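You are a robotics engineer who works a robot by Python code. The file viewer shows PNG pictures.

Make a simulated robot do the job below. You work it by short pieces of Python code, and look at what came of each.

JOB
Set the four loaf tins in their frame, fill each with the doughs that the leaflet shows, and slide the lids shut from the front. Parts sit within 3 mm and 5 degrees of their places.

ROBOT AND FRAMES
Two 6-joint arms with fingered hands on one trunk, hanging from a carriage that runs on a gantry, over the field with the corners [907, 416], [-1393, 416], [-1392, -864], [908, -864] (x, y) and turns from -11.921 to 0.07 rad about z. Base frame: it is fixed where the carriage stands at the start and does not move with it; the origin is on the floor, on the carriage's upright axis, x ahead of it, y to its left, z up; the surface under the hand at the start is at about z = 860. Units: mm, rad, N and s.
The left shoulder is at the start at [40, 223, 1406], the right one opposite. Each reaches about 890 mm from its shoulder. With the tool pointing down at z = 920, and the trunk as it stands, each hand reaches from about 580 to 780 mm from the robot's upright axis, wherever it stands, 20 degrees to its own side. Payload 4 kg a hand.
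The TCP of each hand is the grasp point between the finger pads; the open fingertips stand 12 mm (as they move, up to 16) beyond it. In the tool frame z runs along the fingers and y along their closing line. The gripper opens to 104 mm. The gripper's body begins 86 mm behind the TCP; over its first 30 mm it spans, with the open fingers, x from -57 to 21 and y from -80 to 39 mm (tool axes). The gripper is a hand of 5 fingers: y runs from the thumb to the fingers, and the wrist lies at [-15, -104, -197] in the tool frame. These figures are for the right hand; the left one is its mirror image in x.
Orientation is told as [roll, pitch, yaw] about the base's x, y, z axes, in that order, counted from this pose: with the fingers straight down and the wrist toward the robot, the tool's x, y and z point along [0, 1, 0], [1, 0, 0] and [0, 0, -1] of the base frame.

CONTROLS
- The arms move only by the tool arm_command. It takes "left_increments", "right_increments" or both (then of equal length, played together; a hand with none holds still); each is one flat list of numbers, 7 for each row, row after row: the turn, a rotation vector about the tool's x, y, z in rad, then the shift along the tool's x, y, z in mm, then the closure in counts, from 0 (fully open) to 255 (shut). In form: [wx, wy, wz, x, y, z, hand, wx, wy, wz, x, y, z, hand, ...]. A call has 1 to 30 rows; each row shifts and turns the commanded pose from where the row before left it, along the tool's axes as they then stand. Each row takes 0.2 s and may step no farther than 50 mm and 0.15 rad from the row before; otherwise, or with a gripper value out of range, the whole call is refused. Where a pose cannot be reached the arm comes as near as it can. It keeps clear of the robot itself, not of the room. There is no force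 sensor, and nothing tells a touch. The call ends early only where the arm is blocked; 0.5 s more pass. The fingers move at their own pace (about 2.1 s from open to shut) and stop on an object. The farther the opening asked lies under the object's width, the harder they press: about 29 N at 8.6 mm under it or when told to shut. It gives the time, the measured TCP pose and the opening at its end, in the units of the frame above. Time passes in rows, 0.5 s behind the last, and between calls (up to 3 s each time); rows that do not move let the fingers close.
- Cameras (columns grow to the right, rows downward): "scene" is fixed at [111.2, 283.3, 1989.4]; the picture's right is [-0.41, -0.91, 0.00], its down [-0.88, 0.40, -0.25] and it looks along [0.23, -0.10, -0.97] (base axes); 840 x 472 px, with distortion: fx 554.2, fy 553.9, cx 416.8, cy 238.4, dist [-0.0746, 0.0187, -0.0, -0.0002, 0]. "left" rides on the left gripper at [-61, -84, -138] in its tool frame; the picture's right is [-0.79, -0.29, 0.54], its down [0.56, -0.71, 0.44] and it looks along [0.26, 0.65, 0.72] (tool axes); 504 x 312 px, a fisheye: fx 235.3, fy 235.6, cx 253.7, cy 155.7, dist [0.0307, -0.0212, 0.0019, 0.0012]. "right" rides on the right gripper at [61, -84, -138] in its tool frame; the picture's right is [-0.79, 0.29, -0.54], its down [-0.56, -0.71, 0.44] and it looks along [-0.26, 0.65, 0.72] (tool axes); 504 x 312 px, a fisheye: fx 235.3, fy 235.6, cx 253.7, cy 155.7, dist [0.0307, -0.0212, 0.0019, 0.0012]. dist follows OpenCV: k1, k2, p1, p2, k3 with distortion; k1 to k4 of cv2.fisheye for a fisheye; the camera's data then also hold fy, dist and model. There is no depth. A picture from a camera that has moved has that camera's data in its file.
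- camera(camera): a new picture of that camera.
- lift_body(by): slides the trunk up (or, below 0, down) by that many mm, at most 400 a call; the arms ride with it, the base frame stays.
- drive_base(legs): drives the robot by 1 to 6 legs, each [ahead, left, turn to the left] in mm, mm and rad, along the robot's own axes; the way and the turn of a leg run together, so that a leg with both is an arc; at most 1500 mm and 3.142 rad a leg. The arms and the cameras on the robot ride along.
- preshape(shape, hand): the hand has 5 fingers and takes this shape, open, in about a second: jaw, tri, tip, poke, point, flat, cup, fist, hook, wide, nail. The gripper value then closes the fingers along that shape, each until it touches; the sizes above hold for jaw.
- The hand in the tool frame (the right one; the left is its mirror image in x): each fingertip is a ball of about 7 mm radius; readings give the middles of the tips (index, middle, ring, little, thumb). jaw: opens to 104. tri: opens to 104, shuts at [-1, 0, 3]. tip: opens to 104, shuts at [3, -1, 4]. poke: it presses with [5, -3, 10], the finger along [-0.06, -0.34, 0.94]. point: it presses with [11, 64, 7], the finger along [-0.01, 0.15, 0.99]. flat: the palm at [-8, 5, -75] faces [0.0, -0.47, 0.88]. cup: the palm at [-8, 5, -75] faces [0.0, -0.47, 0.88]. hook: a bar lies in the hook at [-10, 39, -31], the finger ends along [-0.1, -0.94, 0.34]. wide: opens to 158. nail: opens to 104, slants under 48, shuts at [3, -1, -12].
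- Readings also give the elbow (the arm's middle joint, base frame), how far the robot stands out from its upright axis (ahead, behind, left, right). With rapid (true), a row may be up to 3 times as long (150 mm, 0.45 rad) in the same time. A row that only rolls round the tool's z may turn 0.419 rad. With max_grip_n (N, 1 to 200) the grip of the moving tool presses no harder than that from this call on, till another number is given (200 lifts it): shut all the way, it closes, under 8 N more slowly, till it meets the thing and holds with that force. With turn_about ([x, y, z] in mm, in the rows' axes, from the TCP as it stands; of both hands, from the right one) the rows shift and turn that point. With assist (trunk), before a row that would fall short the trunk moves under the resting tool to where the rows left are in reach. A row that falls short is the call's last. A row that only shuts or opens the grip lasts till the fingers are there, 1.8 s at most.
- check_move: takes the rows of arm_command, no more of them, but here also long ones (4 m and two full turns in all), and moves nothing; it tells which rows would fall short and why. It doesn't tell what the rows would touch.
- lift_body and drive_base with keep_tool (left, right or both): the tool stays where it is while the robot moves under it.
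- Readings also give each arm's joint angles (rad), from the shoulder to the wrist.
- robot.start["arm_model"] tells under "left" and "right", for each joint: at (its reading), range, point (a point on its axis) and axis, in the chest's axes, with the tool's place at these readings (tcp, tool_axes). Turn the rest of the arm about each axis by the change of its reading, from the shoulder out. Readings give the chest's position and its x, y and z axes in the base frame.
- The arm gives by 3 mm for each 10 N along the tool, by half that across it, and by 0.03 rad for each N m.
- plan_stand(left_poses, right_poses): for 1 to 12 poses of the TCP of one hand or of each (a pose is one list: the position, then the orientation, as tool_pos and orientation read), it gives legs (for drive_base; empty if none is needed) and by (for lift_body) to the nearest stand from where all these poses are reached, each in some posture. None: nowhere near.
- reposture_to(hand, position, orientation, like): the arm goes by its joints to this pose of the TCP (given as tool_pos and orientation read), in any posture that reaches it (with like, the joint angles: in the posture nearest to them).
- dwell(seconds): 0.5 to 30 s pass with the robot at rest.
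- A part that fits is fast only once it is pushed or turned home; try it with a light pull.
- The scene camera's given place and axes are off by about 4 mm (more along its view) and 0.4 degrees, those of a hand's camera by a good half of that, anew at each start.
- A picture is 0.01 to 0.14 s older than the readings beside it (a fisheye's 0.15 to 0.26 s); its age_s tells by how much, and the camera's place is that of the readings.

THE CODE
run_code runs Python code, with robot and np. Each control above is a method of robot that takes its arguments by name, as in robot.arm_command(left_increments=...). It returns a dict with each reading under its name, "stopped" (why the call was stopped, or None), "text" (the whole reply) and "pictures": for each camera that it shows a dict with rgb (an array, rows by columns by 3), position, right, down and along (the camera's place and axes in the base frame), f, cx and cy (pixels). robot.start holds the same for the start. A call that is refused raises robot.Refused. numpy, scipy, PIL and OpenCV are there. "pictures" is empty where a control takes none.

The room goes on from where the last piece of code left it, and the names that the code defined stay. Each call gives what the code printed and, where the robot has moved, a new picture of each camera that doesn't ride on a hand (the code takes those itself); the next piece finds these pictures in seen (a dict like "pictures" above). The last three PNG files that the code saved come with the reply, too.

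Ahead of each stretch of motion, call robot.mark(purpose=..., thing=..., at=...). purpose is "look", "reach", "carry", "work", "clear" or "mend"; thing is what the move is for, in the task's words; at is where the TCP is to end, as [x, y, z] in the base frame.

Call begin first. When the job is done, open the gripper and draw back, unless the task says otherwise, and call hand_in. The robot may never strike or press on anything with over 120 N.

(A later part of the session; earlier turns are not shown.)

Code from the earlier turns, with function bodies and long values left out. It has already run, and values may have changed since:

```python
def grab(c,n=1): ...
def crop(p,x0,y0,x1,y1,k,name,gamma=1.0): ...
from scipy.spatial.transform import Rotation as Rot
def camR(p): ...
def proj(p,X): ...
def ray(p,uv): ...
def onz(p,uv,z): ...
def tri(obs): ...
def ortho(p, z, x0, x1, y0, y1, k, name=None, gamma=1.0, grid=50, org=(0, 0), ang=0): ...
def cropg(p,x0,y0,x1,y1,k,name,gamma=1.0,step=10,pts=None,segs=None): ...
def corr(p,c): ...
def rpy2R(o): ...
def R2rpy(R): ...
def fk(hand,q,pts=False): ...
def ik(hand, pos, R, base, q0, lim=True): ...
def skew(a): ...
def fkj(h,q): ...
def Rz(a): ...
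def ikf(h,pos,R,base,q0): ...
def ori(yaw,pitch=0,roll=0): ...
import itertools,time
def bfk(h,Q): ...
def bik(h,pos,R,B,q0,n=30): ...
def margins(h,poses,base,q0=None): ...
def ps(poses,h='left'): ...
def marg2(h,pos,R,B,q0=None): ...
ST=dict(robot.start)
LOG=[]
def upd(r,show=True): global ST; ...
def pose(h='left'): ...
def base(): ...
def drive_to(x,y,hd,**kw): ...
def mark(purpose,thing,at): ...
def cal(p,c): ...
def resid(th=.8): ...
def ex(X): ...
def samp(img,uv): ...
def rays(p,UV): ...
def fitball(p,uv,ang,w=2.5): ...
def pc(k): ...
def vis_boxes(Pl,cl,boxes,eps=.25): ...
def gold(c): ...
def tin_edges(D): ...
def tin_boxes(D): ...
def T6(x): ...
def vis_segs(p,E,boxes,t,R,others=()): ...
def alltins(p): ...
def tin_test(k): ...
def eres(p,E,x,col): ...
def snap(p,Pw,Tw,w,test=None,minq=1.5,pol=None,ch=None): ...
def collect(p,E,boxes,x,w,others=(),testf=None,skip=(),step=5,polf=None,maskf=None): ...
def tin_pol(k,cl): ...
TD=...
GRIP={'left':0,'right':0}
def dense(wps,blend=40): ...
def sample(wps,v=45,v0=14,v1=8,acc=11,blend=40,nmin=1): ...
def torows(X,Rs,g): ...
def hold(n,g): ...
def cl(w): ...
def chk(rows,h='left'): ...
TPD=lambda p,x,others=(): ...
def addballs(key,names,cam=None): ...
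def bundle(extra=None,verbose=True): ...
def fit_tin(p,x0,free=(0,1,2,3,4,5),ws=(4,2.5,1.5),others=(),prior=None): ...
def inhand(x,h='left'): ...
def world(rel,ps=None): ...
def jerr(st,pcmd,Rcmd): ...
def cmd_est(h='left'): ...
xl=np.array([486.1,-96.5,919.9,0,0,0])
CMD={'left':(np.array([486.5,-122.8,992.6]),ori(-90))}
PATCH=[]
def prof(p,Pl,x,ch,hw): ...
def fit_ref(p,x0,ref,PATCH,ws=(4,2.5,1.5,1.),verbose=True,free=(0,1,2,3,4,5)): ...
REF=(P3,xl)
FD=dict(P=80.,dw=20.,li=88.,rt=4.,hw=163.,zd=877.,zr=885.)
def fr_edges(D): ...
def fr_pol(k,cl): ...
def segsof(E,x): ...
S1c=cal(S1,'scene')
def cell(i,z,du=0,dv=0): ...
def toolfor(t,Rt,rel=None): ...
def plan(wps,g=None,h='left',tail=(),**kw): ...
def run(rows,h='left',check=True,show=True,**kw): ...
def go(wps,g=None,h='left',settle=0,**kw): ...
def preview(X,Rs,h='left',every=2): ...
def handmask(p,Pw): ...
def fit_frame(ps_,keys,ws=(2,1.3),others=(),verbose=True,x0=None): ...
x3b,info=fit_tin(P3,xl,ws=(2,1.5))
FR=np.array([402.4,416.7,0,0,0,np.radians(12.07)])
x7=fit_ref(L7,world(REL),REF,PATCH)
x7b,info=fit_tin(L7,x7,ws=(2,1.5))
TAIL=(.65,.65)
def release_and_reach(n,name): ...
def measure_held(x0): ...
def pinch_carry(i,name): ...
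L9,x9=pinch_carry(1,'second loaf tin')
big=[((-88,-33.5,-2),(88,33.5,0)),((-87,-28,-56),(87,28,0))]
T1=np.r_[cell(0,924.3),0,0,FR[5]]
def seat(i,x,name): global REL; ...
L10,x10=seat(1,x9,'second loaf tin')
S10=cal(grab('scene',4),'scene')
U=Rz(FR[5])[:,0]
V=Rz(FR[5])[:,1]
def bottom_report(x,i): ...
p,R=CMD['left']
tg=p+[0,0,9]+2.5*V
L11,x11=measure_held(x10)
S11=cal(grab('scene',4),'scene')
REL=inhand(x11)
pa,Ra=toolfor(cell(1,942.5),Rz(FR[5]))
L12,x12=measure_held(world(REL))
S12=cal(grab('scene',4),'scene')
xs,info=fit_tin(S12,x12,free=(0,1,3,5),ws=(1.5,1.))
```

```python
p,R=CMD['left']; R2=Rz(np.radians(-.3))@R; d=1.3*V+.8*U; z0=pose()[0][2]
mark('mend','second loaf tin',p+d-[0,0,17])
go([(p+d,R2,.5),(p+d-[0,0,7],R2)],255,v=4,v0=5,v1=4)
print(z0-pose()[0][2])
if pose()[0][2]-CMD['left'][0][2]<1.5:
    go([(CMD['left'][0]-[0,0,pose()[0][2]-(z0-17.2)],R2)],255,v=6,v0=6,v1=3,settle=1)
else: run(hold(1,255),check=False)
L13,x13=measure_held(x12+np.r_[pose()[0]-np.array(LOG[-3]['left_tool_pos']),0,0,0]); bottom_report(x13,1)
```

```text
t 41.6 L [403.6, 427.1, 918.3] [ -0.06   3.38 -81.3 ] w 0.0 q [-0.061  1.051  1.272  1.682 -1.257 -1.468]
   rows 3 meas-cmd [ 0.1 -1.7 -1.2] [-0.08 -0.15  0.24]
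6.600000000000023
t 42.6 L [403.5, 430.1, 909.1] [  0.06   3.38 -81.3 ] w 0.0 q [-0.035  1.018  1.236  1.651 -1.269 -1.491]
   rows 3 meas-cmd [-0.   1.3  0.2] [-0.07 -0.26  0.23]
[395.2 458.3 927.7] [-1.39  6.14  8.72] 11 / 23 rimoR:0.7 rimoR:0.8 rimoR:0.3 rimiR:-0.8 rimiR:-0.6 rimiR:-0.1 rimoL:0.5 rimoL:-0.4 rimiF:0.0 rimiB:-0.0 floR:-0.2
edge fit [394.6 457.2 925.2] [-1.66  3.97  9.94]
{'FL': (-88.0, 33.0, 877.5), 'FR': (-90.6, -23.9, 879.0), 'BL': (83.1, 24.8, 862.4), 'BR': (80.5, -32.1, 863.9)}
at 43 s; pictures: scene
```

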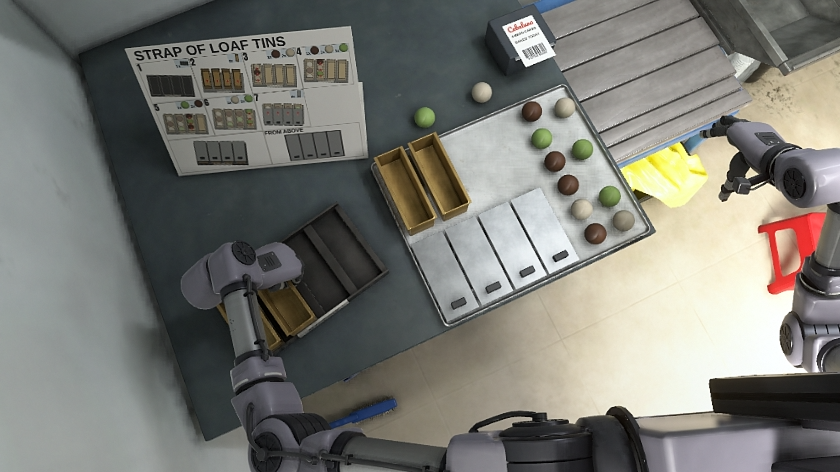

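```python
S13=cal(grab('scene',4),'scene'); print(ST['left_fingertips'])
xa=fit_ref(L13,np.r_[394.6,457,932,np.radians([-1,5.5,12])],REF,PATCH,ws=(7,4,2.5,1.5,1.)); bottom_report(xa,1)
cropg(L13,140,40,470,312,5,'a.png',.6,step=10,segs=TPD(L13,xa))
cropg(S13,245,265,335,355,11,'b.png',.6,step=0)
```

```text
[[-6.6, 4.1, 4.9], [9.6, 3.4, 1.9], [26.5, -4.8, -65.9], [43.1, -7.0, -71.1], [-0.3, -7.3, 3.4]]
[394.1 455.7 924.7] [ 0.21  0.81 12.05] 21 / 23 rimoR:0.6 rimoR:0.3 rimoR:0.5 rimoR:0.3 rimiR:-0.5 rimiR:-0.2 rimiR:-0.2 rimiR:-0.0 rimiL:-0.7 rimiL:-0.6 rimiL:-0.3 rimoL:0.5 rimoL:0.2 rimoL:0.5 rimiF:-0.0 rimiF:0.1 rimiB:-0.1 rimiB:0.1 floR:-0.4 floR:-0.1 floB:-0.3
{'FL': (-86.7, 28.6, 870.0), 'FR': (-86.8, -28.4, 869.8), 'BL': (85.2, 28.5, 867.6), 'BR': (85.2, -28.5, 867.4)}
at 43 s; pictures: a.png, b.png
```

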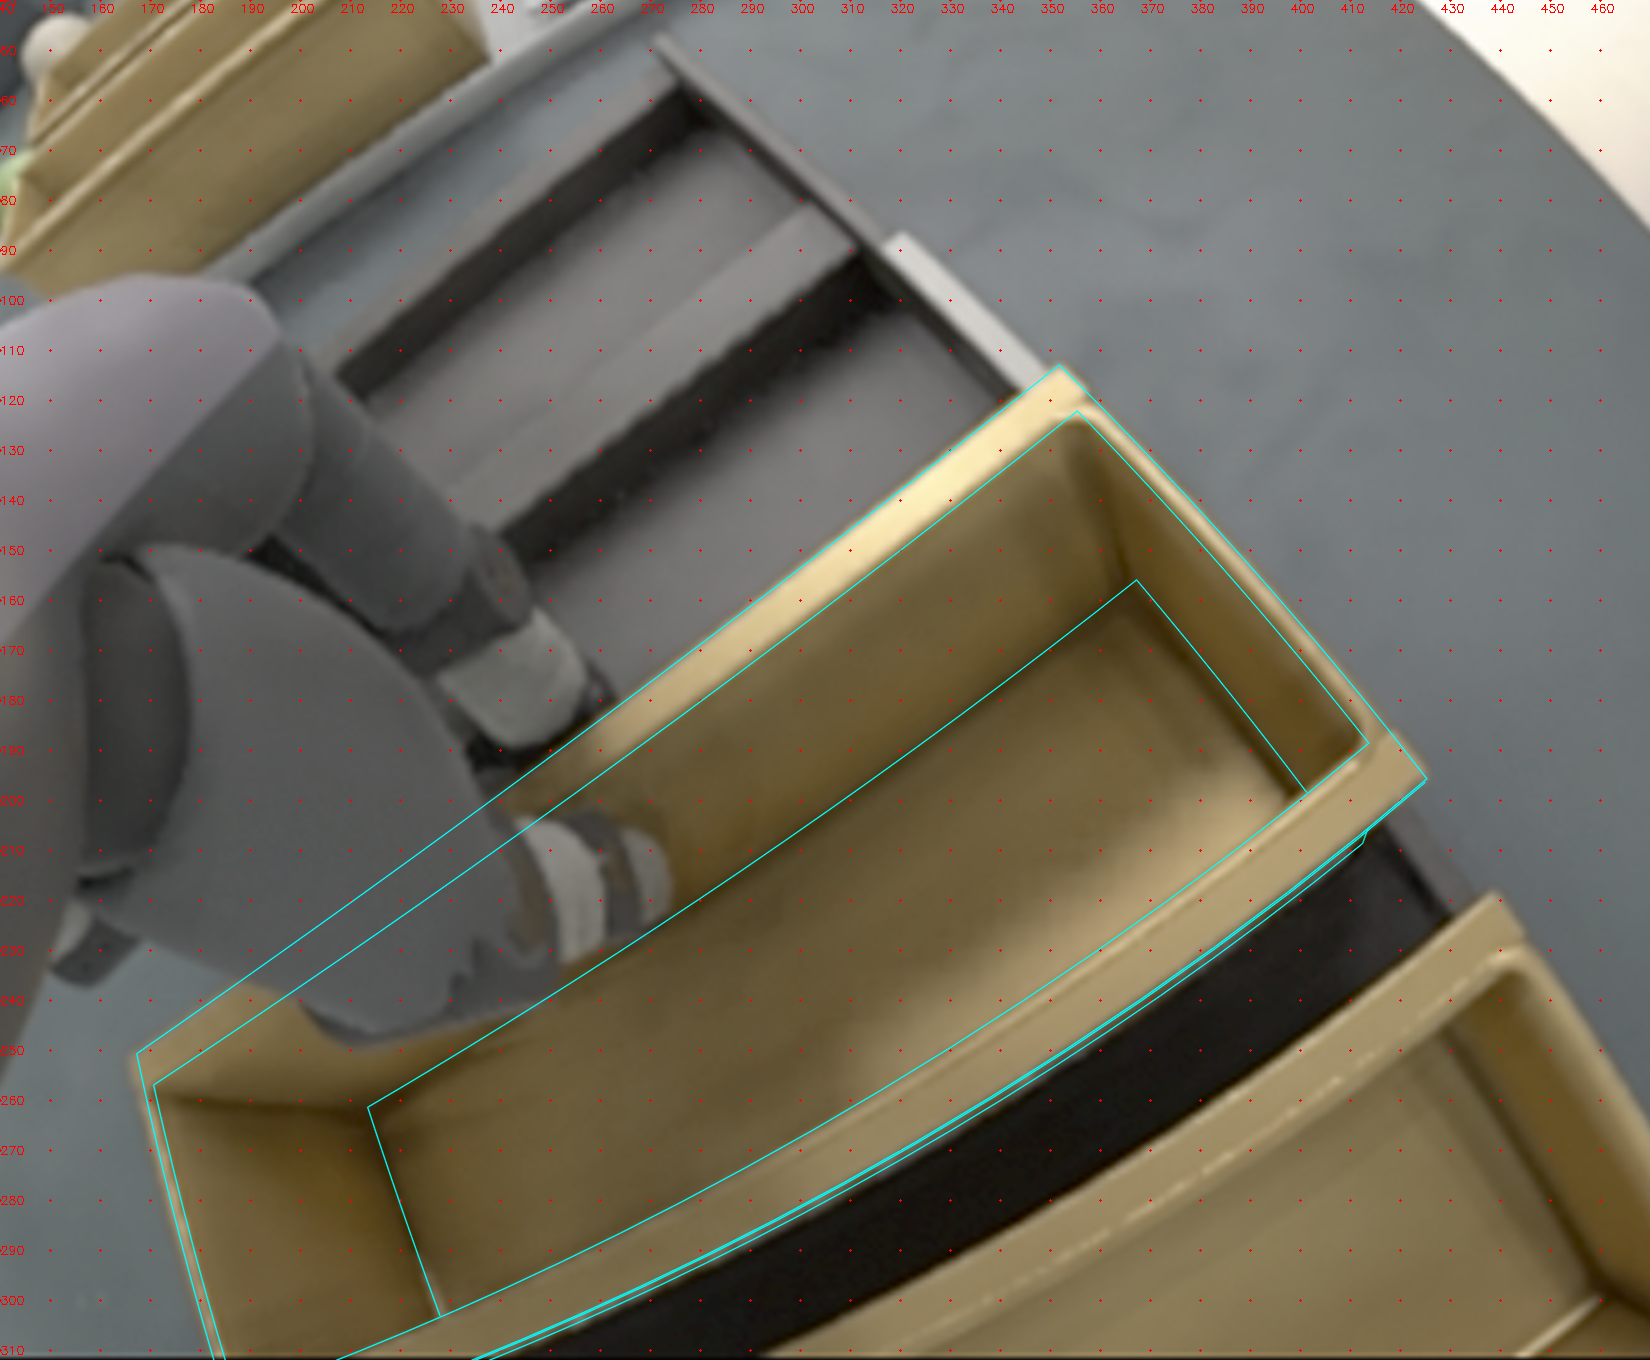

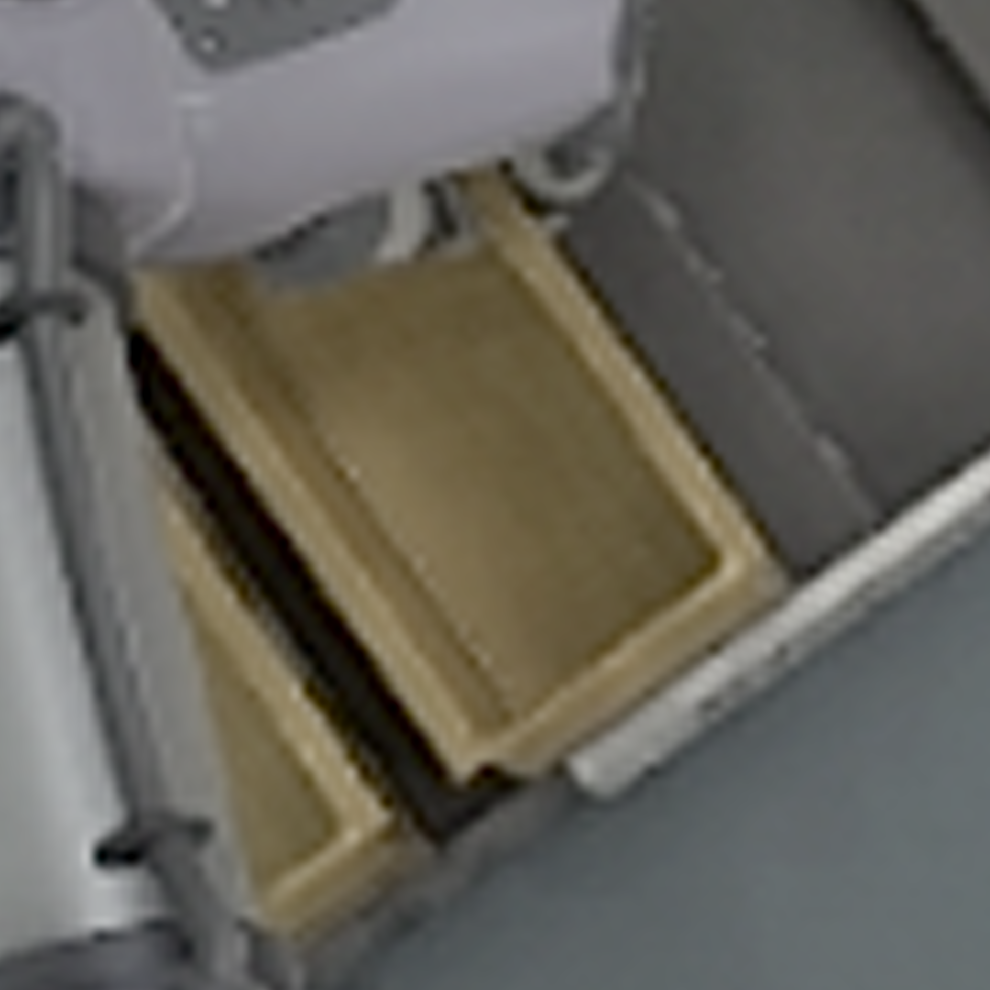

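```python
ERR=[]
_run=run
def run(rows,h='left',check=True,show=True,**kw):
    r=_run(rows,h,check,show,**kw); ERR.append((dict(ST),CMD[h],rows,h)); return r
FR[:2]+=.5*V[:2]
L14,x14=release_and_reach('B','third loaf tin')
S14=cal(grab('scene',3),'scene')
for i in (0,1):
    xt,info=fit_tin(S14,np.r_[cell(i,924.3),0,0,FR[5]],free=(0,1,5),ws=(1.5,1.)); d=xt[:3]-cell(i,924.3); print(i,round(d@U,1),round(d@V,1),np.degrees(xt[5]).round(2))
fit_frame([S14],[],others=[T6(np.r_[cell(i,924.3),0,0,FR[5]])+(big,) for i in (0,1)])
assert abs(inhand(x14)[0][1]+27.2)<5
REL1=(np.array([-1.8,-29.8,-11.3]),ori(-90).T@Rot.from_euler('xyz',[-2.5,0,2.2],degrees=True).as_matrix())
def pinch_carry(i,name):
    p,R=CMD['left']; ph,Rh=toolfor(cell(i,951),Rz(FR[5]),REL1)
    rows,X,Rs=plan([(p+[0,0,88],R,16),(ph+[0,0,53],Rh,40),(ph,Rh)],255,v=42,v0=8,tail=TAIL)
    ok,t=chk(rows); assert ok,t
    mark('reach',name,p); run(hold(1,255),check=False)
    mark('carry',name,ph); run(rows+hold(1,255),check=False); print(ST['left_fingertips'])
    L,x=measure_held(world(REL1)); bottom_report(x,i)
    cropg(L,140,0,504,312,4,'a.png',.6,step=0,segs=TPD(L,x)+[s for k,s in zip(fr_edges(FD),segsof(fr_edges(FD),FR)) if k in('riF','c3R')])
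    return L,x
L15,x15=pinch_carry(2,'third loaf tin')
```

```text
t 44.2 L [403.0, 428.0, 907.4] [ -0.06   3.55 -81.25] w 27.2 q [-0.033  1.016  1.234  1.649 -1.271 -1.491]
   rows 1 meas-cmd [-0.5 -0.8 -1.5] [ 0.09 -0.13  0.3 ]
t 48.1 L [487.6, 31.4, 907.8] [  0.34  -0.11 -89.84] w 27.3 q [ 0.546  0.154  1.148  0.745 -1.485 -1.248]
   rows 19 meas-cmd [ 0.6 -0.9  0.3] [-0.11 -0.34  0.16]
[486.3  59.2 918.7] [ 0.23 -0.18  0.08] 23 / 23 rimoR:0.2 rimoR:0.0 rimoR:0.4 rimoR:0.1 rimiR:-0.1 rimiR:-0.2 rimiR:-0.3 rimiR:-0.2 rimiL:0.0 rimiL:0.1 rimiL:-0.1 rimoL:-0.2 rimoL:0.1 rimoL:0.1 rimoL:0.1 rimiF:0.0 rimiF:-0.0 rimiB:0.0 rimiB:0.0 floR:-0.2 floR:0.1 floF:-0.0 floB:-0.0
tin in hand frame [ -1.187 -27.798 -10.984]
0 1.1 0.6 12.38
1 -0.7 1.3 12.19
[402.285 417.193] 12.31 {'P': 80.0, 'dw': 19.0, 'li': 88.7, 'rt': 4.0, 'hw': 163.0, 'zd': 882.0, 'zr': 886.0}
   {'c0R': (16, -0.55), 'c1R': (26, -0.73), 'c2R': (33, 0.16), 'c3L': (33, 0.05), 'c3R': (33, 0.07), 'riB': (37, -0.1), 'riF': (65, 0.11)}
t 49.8 L [487.6, 31.6, 907.7] [  0.34  -0.11 -89.84] w 2.0 q [ 0.546  0.154  1.148  0.745 -1.485 -1.248]
   rows 1 meas-cmd [ 0.6 -0.7  0.2] [-0.11 -0.34  0.16]
t 53.4 L [416.6, 346.7, 936.3] [ -0.06   1.95 -80.04] w 0.5 q [-0.04   0.986  1.487  1.562 -1.234 -1.218]
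   rows 17 meas-cmd [-0.8 -2.8 -2.1] [-0.54 -0.13  0.09]
[[-6.1, 4.8, 2.6], [9.7, 3.0, 3.0], [27.3, -4.5, -66.0], [42.9, -6.7, -70.8], [-0.1, -8.1, 1.9]]
[411.9 378.9 954.9] [-0.58  5.14 12.77] 15 / 23 rimoR:0.6 rimoR:0.4 rimoR:0.5 rimoR:0.3 rimiR:-0.7 rimiR:-0.5 rimiR:-0.4 rimiR:-0.2 rimoL:0.1 rimoL:-0.0 rimiF:0.0 rimiB:-0.1 rimiB:0.1 floR:-0.3 floR:0.1
edge fit [411.1 379.  955.4] [-0.09  4.56 13.22]
{'FL': (-89.8, 27.4, 906.5), 'FR': (-88.9, -29.6, 906.8), 'BL': (81.5, 30.1, 891.9), 'BR': (82.5, -26.9, 892.3)}
at 53 s; pictures: scene, a.png
```

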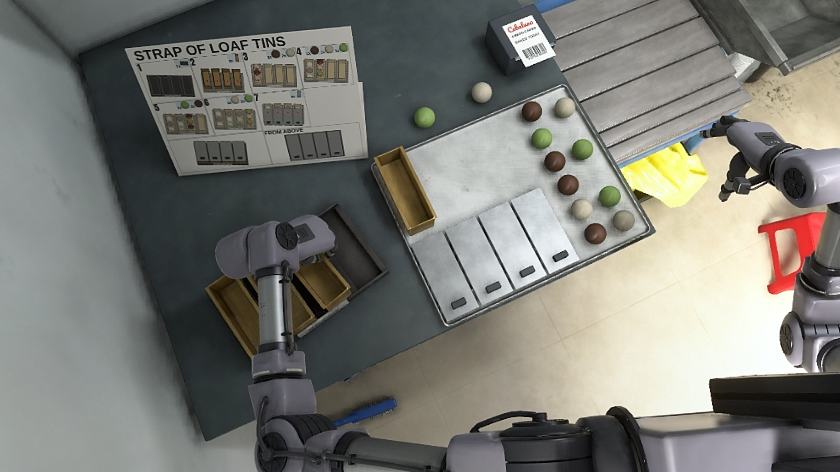

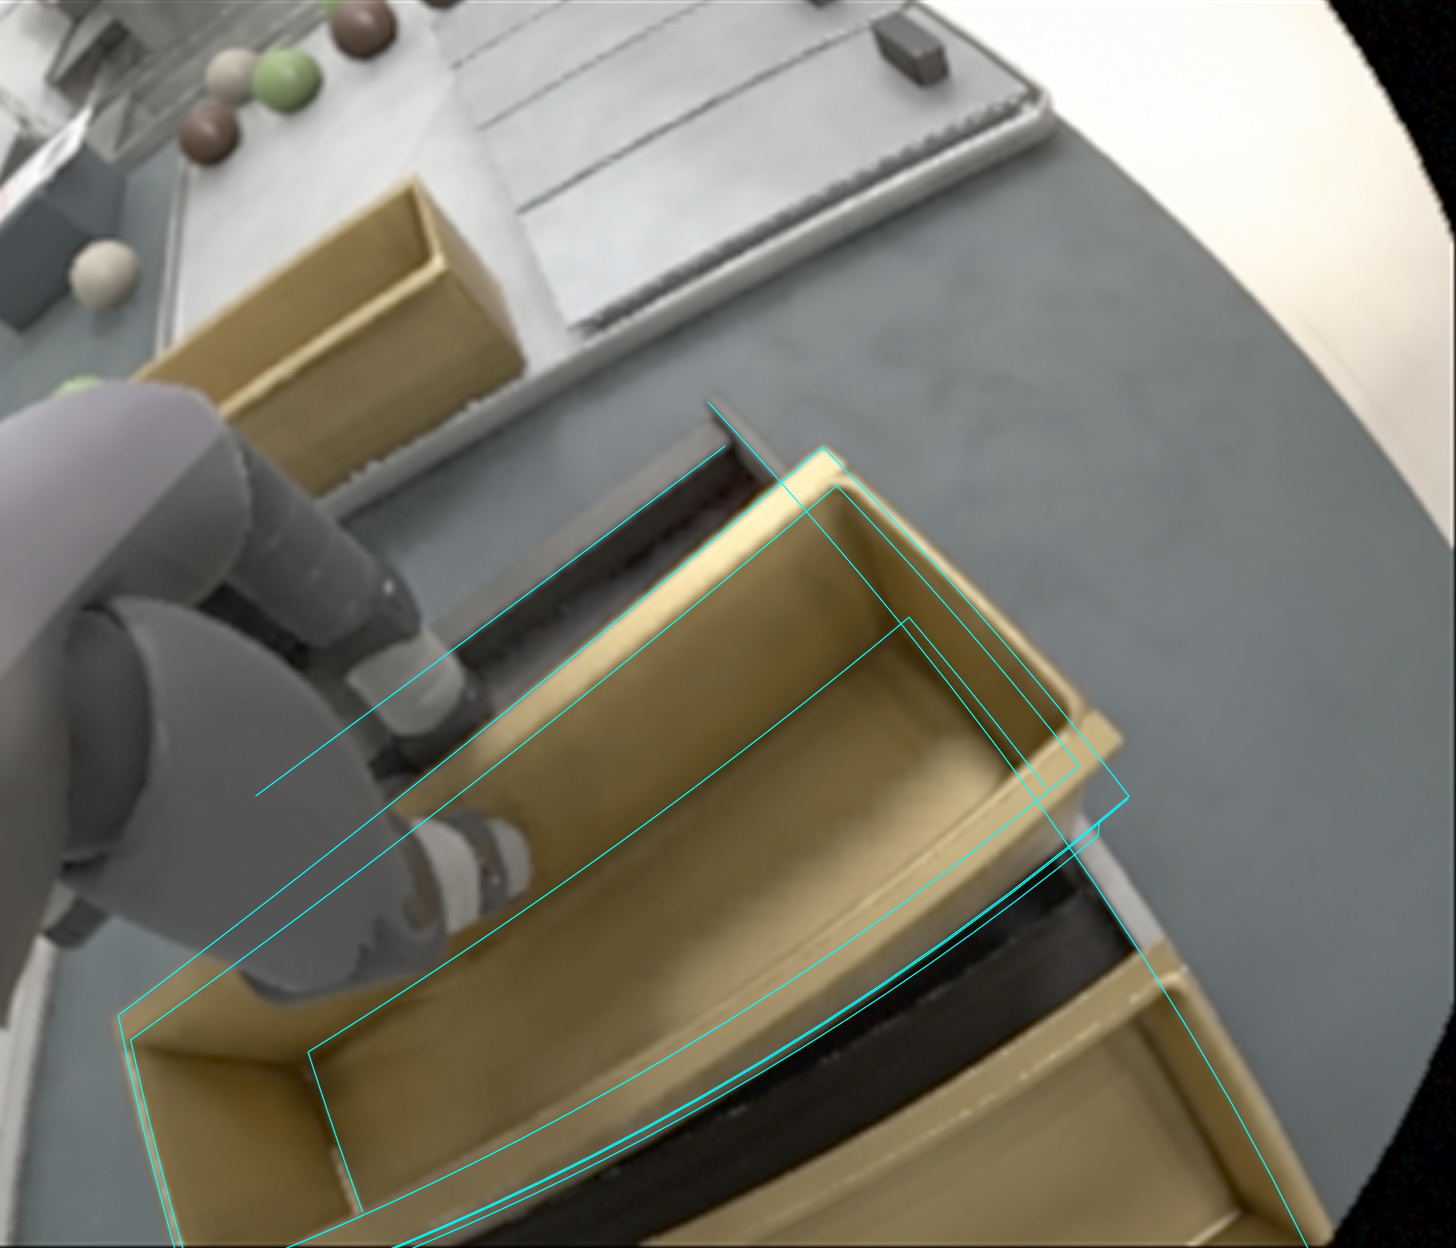

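```python
def score(p,x):
    col=collect(p,tin_edges(TD),tin_boxes(TD),x,1.5,(),tin_test,polf=tin_pol,step=4,maskf=handmask); r=np.abs(eres(p,tin_edges(TD),x,col)); return np.sum(np.exp(-(r/.7)**2)*np.concatenate([c[4] for c in col]))
def measure_held(x0,wide=True):
    L=cal(grab('left',8),'left'); x=np.array(x0,float)
    if wide:
        t,R=T6(x0); piv=t+R@[0,-27,-15]; c=[]
        for dr,dp,dy in itertools.product((-4,0,4),(-2,2),(-3,0,3)):
            Rd=R@Rot.from_euler('xyz',[dr,dp,dy],degrees=True).as_matrix(); xx=np.r_[piv-Rd@[0,-27,-15],Rot.from_matrix(Rd).as_euler('xyz')]
            try: xx=fit_ref(L,xx,REF,PATCH,ws=(6,3,1.5),verbose=False); c.append((score(L,xx),xx))
            except Exception as e: pass
        c.sort(key=lambda a:-a[0]); x=c[0][1]; print('scores',[round(a[0]) for a in c[:8]])
    xa=fit_ref(L,x,REF,PATCH,ws=(2.5,1.5,1.)); xb,info=fit_tin(L,xa,ws=(2,1.5)); xb=xb-(x3b-xl)
    print('edge fit',xb[:3].round(1),np.degrees(xb[3:]).round(2))
    return L,(xa+xb)/2
L15,x15=measure_held(world(REL1)); bottom_report(x15,2)
cropg(L15,140,60,470,312,4,'a.png',.6,step=0,segs=TPD(L15,x15))
```

```text
scores [54, 54, 54, 54, 53, 53, 53, 45]
[408.5 375.5 952.4] [ 1.21  0.89 15.68] 22 / 23 rimoR:0.2 rimoR:0.0 rimoR:0.2 rimoR:0.2 rimiR:-0.2 rimiR:-0.2 rimiR:-0.1 rimiR:-0.3 rimiL:-0.4 rimiL:-0.2 rimiL:-0.1 rimoL:0.2 rimoL:0.1 rimoL:0.2 rimoL:0.3 rimiF:-0.1 rimiF:0.1 rimiB:0.1 rimiB:0.0 floR:-0.2 floR:0.0 floB:-0.4
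edge fit [408.9 375.8 953.2] [ 2.59  1.31 15.59]
{'FL': (-91.2, 22.9, 899.5), 'FR': (-87.7, -33.9, 897.6), 'BL': (80.5, 33.6, 896.2), 'BR': (84.0, -23.2, 894.3)}
at 53 s; pictures: a.png
```

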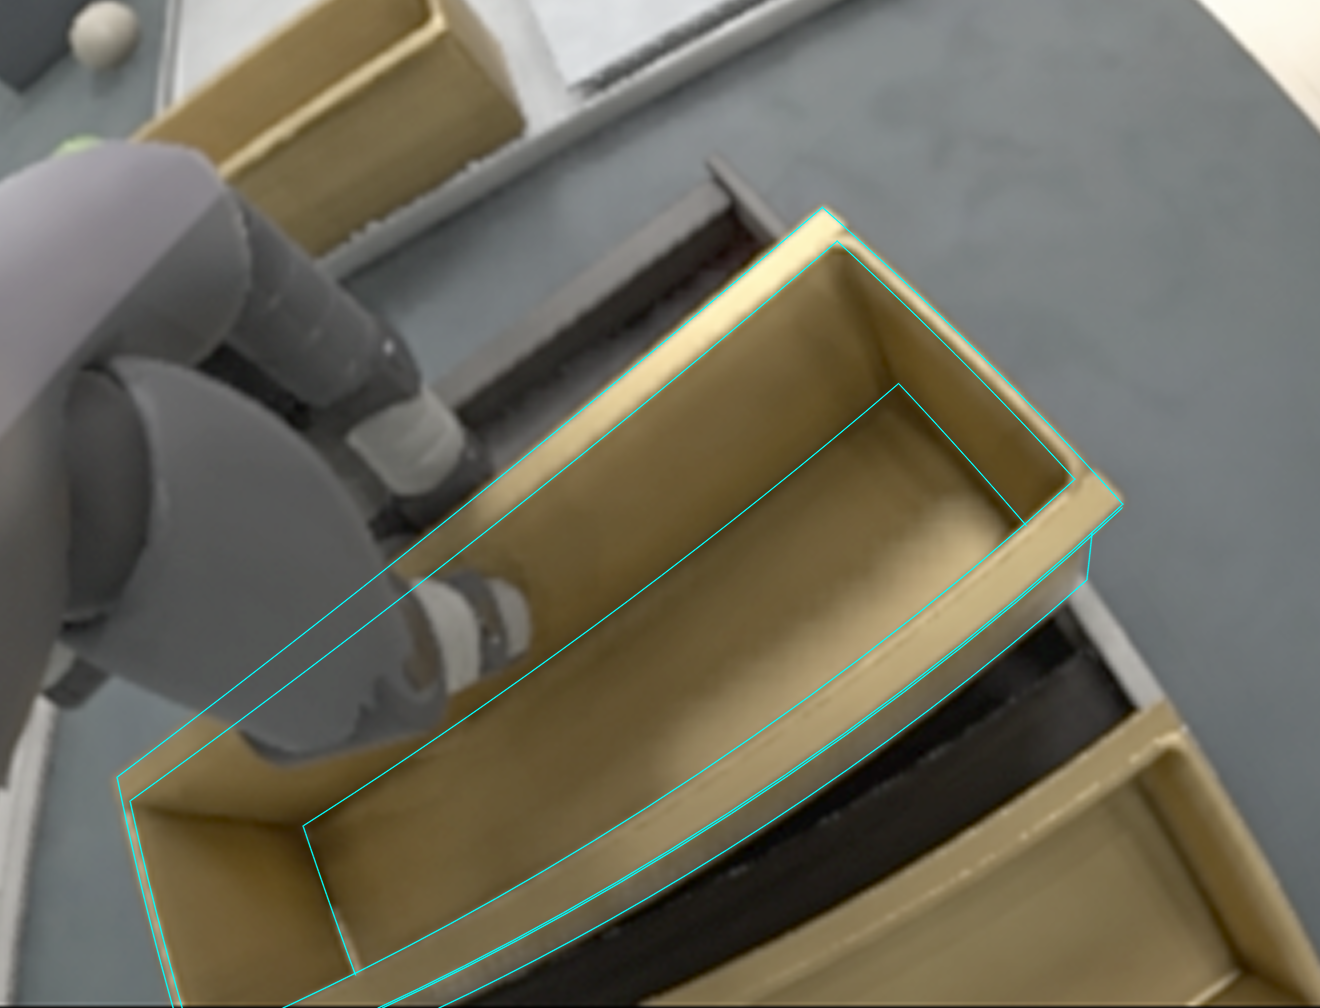

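```python
def tips_at(row,h='left'):
    r=robot.check_move(**{h+'_increments':[float(v) for v in row]+[GRIP[h]]}); return np.array(r[h+' fingertips at the last pose, as now bent (base frame)']).mean(0)
def cmd_est(h='left'):
    R0=pose(h)[1]; o=[]
    for k,w in enumerate([(0,0,0),(np.pi,0,0),(0,np.pi,0),(0,0,np.pi)]):
        d=np.array([.25,.25,.25])*k; o.append(tips_at(list(w)+list(d),h)-R0@d)
    M=np.array([(tips_at([0,0,0]+list(600*e),h)-tips_at([0,0,0]+list(-600*e),h))/1200 for e in np.eye(3)]).T
    Uu,_,Vt=np.linalg.svd(M); return np.mean(o,0),Uu@Vt
t0=time.time(); pe,Re=cmd_est(); print(time.time()-t0)
print('sys-mine',pe-CMD['left'][0],np.degrees(Rot.from_matrix(Re@CMD['left'][1].T).as_rotvec()))
print('meas-sys',pose()[0]-pe,np.degrees(Rot.from_matrix(pose()[1]@Re.T).as_rotvec()),jerr(ST,pe,Re))
```

```text
4.427579164505005
sys-mine [-0.814 -0.791 -0.671] [-0.223 -0.007  0.151]
meas-sys [-0.018 -2.042 -1.438] [-0.312 -0.126 -0.062] [ 0.001 -0.005 -0.001  0.     0.002 -0.004]
at 53 s; pictures: scene
```

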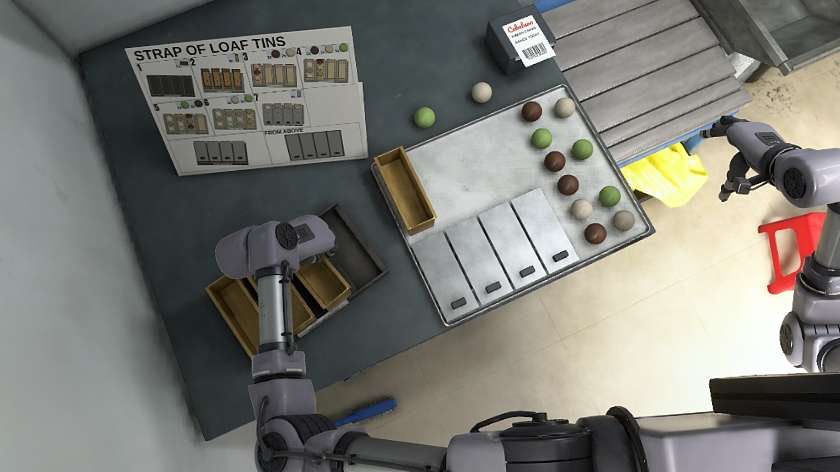

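```python
CMD['left']=(pe,Re)
def viameas(p,R,h='left'):
    pm,Rm=pose(h); return CMD[h][0]+(p-pm), R@Rm.T@CMD[h][1]
def align(i,x,name,z=945):
    global REL
    REL=inhand(x); pa,Ra=toolfor(cell(i,z),Rz(FR[5])); mark('carry',name,pa-[0,0,z-924])
    go([viameas(pa,Ra)],255,v=8,v0=8,v1=6,tail=(.7,),settle=1)
    L,xx=measure_held(world(REL),wide=False); bottom_report(xx,i); return L,xx
L16,x16=align(2,x15,'third loaf tin')
S16=cal(grab('scene',4),'scene')
xs,info=fit_tin(S16,x16,free=(0,1,3,5),ws=(1.5,1.)); print(xs[:3],np.degrees(xs[3:]),info); bottom_report(xs,2)
fit_frame([L16],[],others=[T6(x16)+(big,)]+[T6(np.r_[cell(i,924.3),0,0,FR[5]])+(big,) for i in (0,1)],ws=(2,1.3))
cropg(L16,140,60,470,312,3,'a.png',.6,step=0,segs=TPD(L16,x16))
cropg(S16,280,240,370,330,11,'b.png',.6,step=0)
```

```text
t 54.9 L [417.5, 349.0, 931.0] [  0.92   0.57 -83.25] w 0.1 q [-0.019  0.969  1.44   1.587 -1.258 -1.319]
   rows 6 meas-cmd [ 0.3 -1.3  0.1] [0.05 0.24 0.25]
[410.5 378.2 944.6] [ 0.63  0.9  13.68] 20 / 23 rimoR:0.2 rimoR:0.1 rimoR:0.4 rimoR:0.2 rimiR:-0.2 rimiR:-0.1 rimiR:-0.1 rimiR:-0.2 rimiL:-0.3 rimiL:-0.3 rimiL:-0.1 rimoL:0.2 rimoL:0.1 rimoL:0.1 rimoL:0.2 rimiF:-0.1 rimiF:0.1 floR:-0.2 floR:-0.0 floB:-0.0
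edge fit [410.9 378.4 945. ] [ 1.56  1.46 13.49]
{'FL': (-87.8, 27.5, 891.2), 'FR': (-86.3, -29.5, 890.1), 'BL': (84.2, 32.0, 887.6), 'BR': (85.6, -25.0, 886.5)}
[408.394 377.965 944.813] [-0.53   1.181 14.073] {'rimoL': (31, 0.33), 'rimiL': (30, -0.22), 'rimoR': (28, -0.03), 'rimiR': (25, 0.01), 'rimoF': (22, 0.04), 'botF': (5, -0.83), 'verFL': (10, -0.16), 'verFR': (10, 0.19)}
{'FL': (-90.3, 25.3, 890.3), 'FR': (-88.3, -31.7, 890.9), 'BL': (81.6, 31.3, 886.8), 'BR': (83.6, -25.7, 887.3)}
[402.339 418.208] 12.35 {'P': 80.0, 'dw': 19.0, 'li': 88.7, 'rt': 4.0, 'hw': 163.0, 'zd': 882.0, 'zr': 886.0}
   {'c3R': (16, 0.02), 'riF': (11, 0.01)}
at 55 s; pictures: scene, a.png, b.png
```

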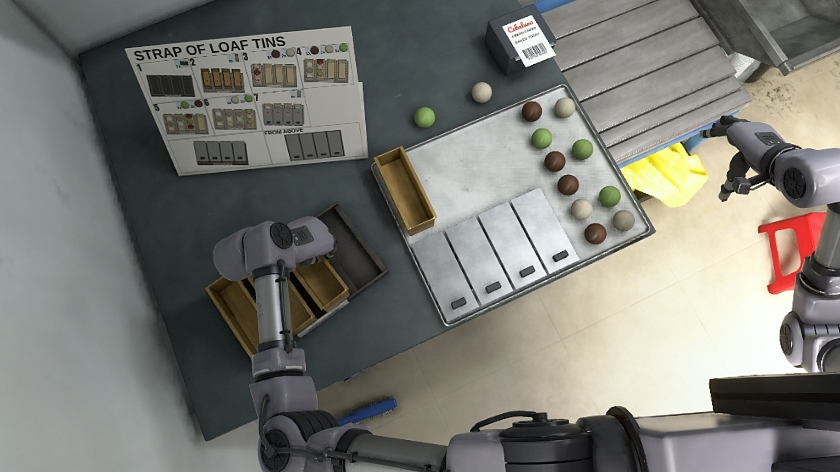

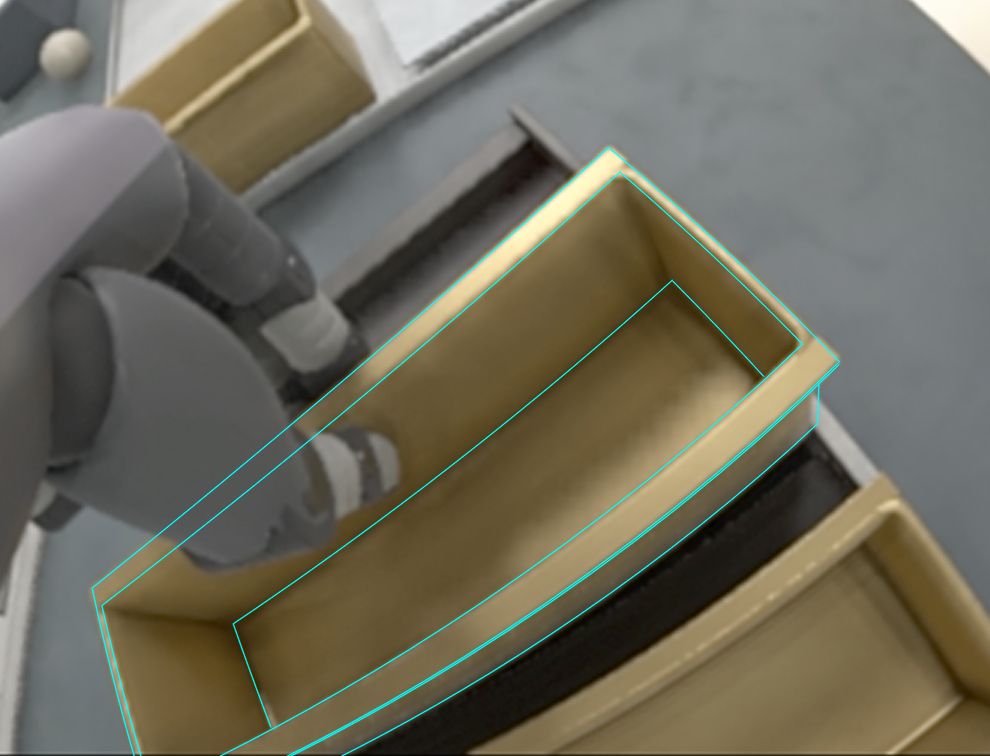

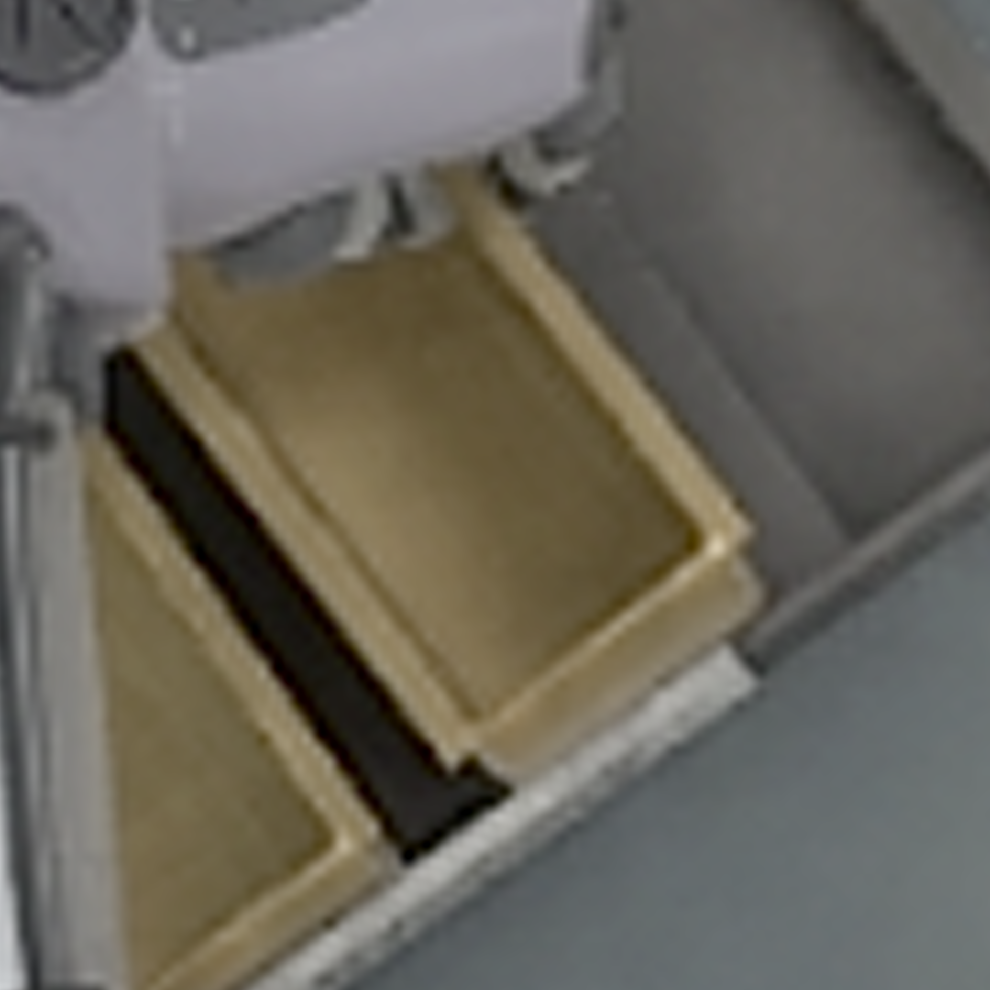

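```python
for nm,obs in dict(handle=[(S1c,(346.4,298.6)),(L13,(316.6,90))],rail=[(S1c,(387.1,268.6)),(L13,(271,48.4))]).items():
    X,res=tri(obs); d=X-np.r_[FR[:2],0]; print(nm,round(d@U,1),round(d@V,1),round(d[2],1),res)
print(ST['left_fingertips'])
cropg(S16,300,285,360,335,20,'b.png',.6,step=0,segs=TPD(S16,x16))
cropg(L16,370,160,450,250,12,'a.png',.6,step=0,segs=TPD(L16,x16)+[s for k,s in zip(fr_edges(FD),segsof(fr_edges(FD),FR)) if k in('riF','c2L')])
```

```text
handle -89.5 -60.7 888.2 [array([-0.1, -0.3]), array([ 0.6, -0.1])]
rail -89.2 -162.6 887.6 [array([0.1, 0.1]), array([-0.2,  0.1])]
[[-6.1, 4.8, 2.6], [9.7, 3.0, 3.0], [27.3, -4.5, -66.0], [42.9, -6.7, -70.8], [-0.1, -7.3, 2.6]]
at 55 s; pictures: b.png, a.png
```

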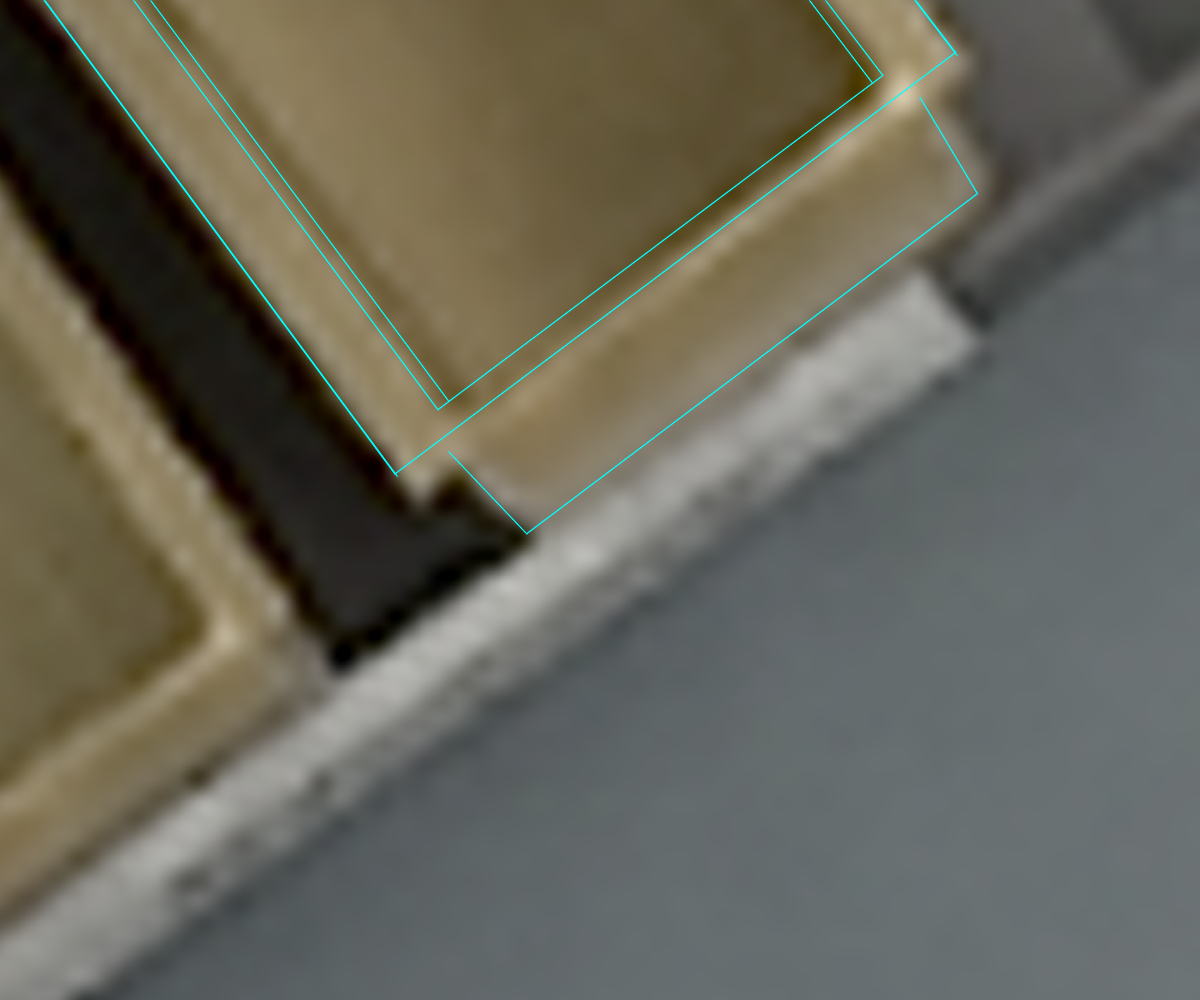

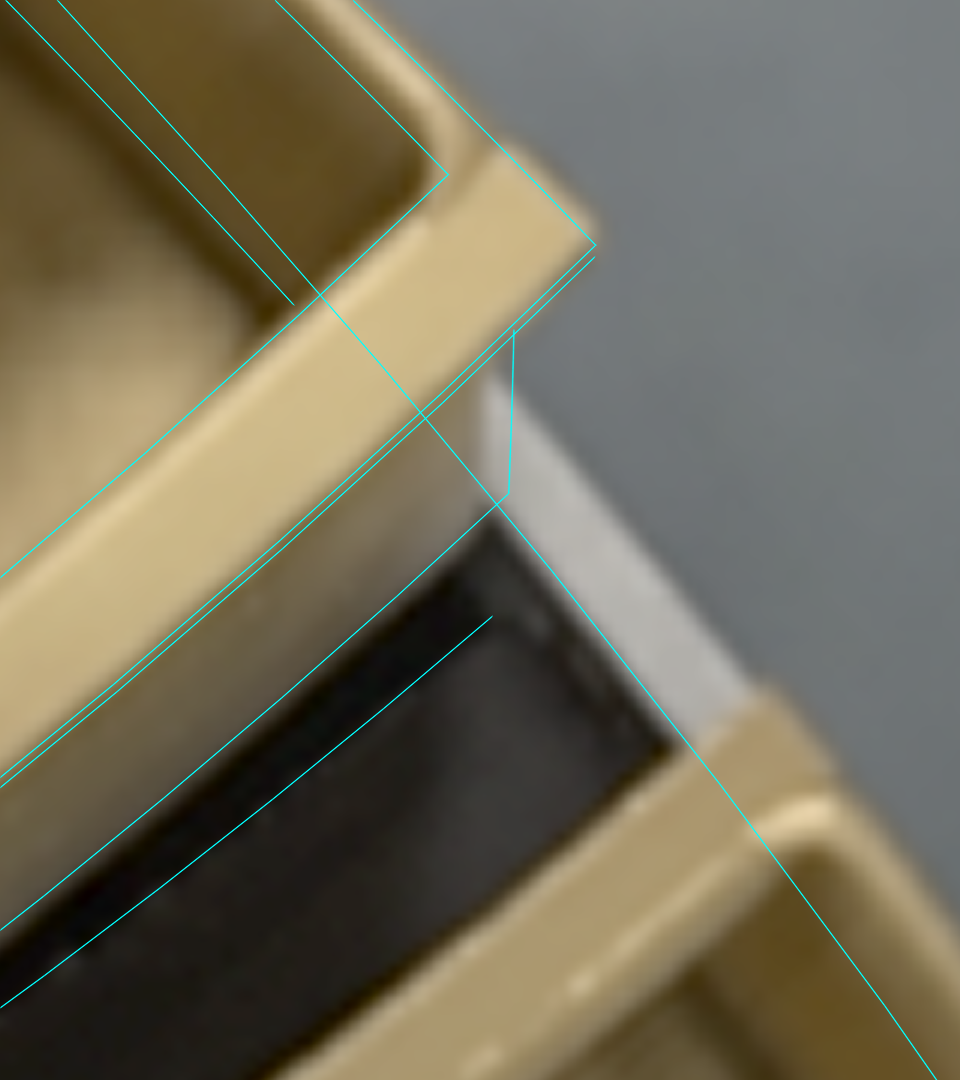

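```python
FD['zr']=888.
REL=inhand(x16); pa,Ra=toolfor(cell(2,947,du=.6),Rz(FR[5]+np.radians(.1))); mark('carry','third loaf tin',pa-[0,0,23])
go([viameas(pa,Ra)],255,v=4,v0=5,v1=4,tail=(.7,),settle=1)
L17,x17=measure_held(world(REL),wide=False); bottom_report(x17,2)
S17=cal(grab('scene',4),'scene')
xs,info=fit_tin(S17,x17,free=(0,1,3,5),ws=(1.5,1.)); print(xs[:3],np.degrees(xs[3:]),info); bottom_report(xs,2)
```

```text
t 56.2 L [416.8, 350.3, 933.1] [  2.41  -0.52 -84.51] w 0.1 q [-0.037  0.986  1.447  1.627 -1.236 -1.365]
   rows 6 meas-cmd [-0.5  0.5 -0.6] [-0.08  0.05  0.39]
[409.5 379.  944.3] [-0.54 -1.45 11.72] 10 / 23 rimoR:0.2 rimiR:0.0 rimiR:-0.6 rimoL:0.0 rimiF:-0.5 rimiF:0.3 rimiB:-0.1 rimiB:0.0 floF:0.0 floB:0.2
edge fit [409.1 379.1 944.1] [-1.78 -2.03 12.65]
{'FL': (-85.4, 28.5, 885.1), 'FR': (-85.3, -28.5, 886.2), 'BL': (86.5, 28.8, 890.3), 'BR': (86.6, -28.2, 891.5)}
[409.272 377.354 944.243] [-0.493 -1.742 13.144] {'rimoL': (30, 0.49), 'rimiL': (31, -0.16), 'rimuR': (27, -0.03), 'botR': (2, -0.16), 'rimoF': (22, 0.01), 'botF': (10, -0.19), 'verFL': (8, 0.13)}
{'FL': (-86.3, 26.0, 885.4), 'FR': (-85.2, -31.0, 885.9), 'BL': (85.6, 29.2, 890.6), 'BR': (86.7, -27.7, 891.1)}
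at 56 s; pictures: scene
```

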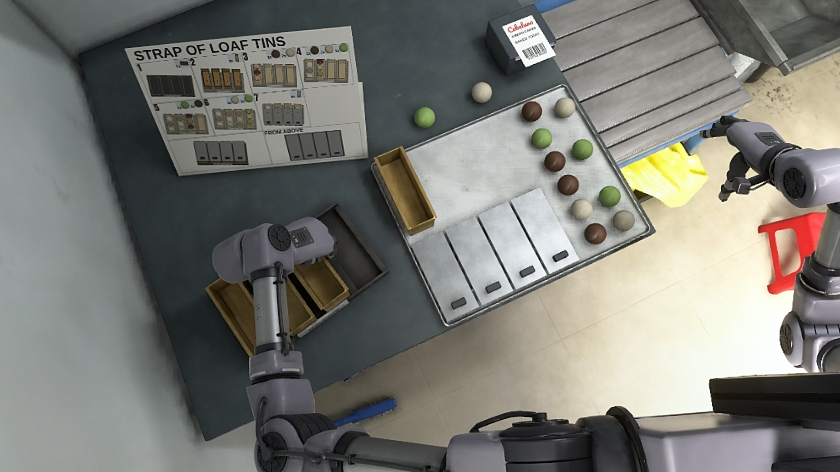

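```python
L17,x17=measure_held(world(REL)); bottom_report(x17,2); print(ST['left_fingertips'])
xs,info=fit_tin(S17,x17,free=(0,1,3,5),ws=(1.5,1.)); print(xs[:3],np.degrees(xs[3:]),info); bottom_report(xs,2)
cropg(L17,140,60,470,312,4,'a.png',.6,step=0,segs=TPD(L17,x17))
cropg(S17,280,240,370,330,11,'b.png',.6,step=0)
```

```text
scores [58, 57, 56, 56, 56, 56, 56, 56]
[411.  377.3 945.8] [-0.02  0.12 12.8 ] 22 / 23 rimoR:0.2 rimoR:0.1 rimoR:0.2 rimoR:0.3 rimiR:-0.2 rimiR:-0.2 rimiR:-0.1 rimiR:-0.2 rimiL:-0.5 rimiL:-0.6 rimiL:-0.4 rimoL:0.2 rimoL:0.2 rimoL:0.3 rimoL:0.4 rimiF:-0.2 rimiF:0.1 rimiB:0.1 rimiB:0.0 floR:-0.2 floR:-0.0 floB:-0.3
edge fit [410.7 377.7 946.7] [ 1.02  0.16 12.98]
{'FL': (-86.5, 27.2, 890.7), 'FR': (-85.7, -29.8, 890.2), 'BL': (85.5, 29.6, 890.3), 'BR': (86.3, -27.4, 889.8)}
[[-6.1, 4.8, 2.6], [9.7, 3.0, 3.0], [27.3, -4.5, -66.0], [42.9, -6.7, -70.8], [-0.1, -7.3, 2.6]]
[408.302 377.09  946.238] [-0.858  0.141 13.194] {'rimoL': (30, 0.42), 'rimiL': (31, -0.19), 'rimoR': (27, 0.01), 'rimiR': (25, -0.0), 'rimoF': (22, 0.0), 'botF': (3, -0.9), 'verFL': (7, 0.05)}
{'FL': (-89.2, 25.5, 890.0), 'FR': (-88.1, -31.5, 890.9), 'BL': (82.8, 28.9, 889.6), 'BR': (83.9, -28.1, 890.5)}
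at 56 s; pictures: a.png, b.png
```

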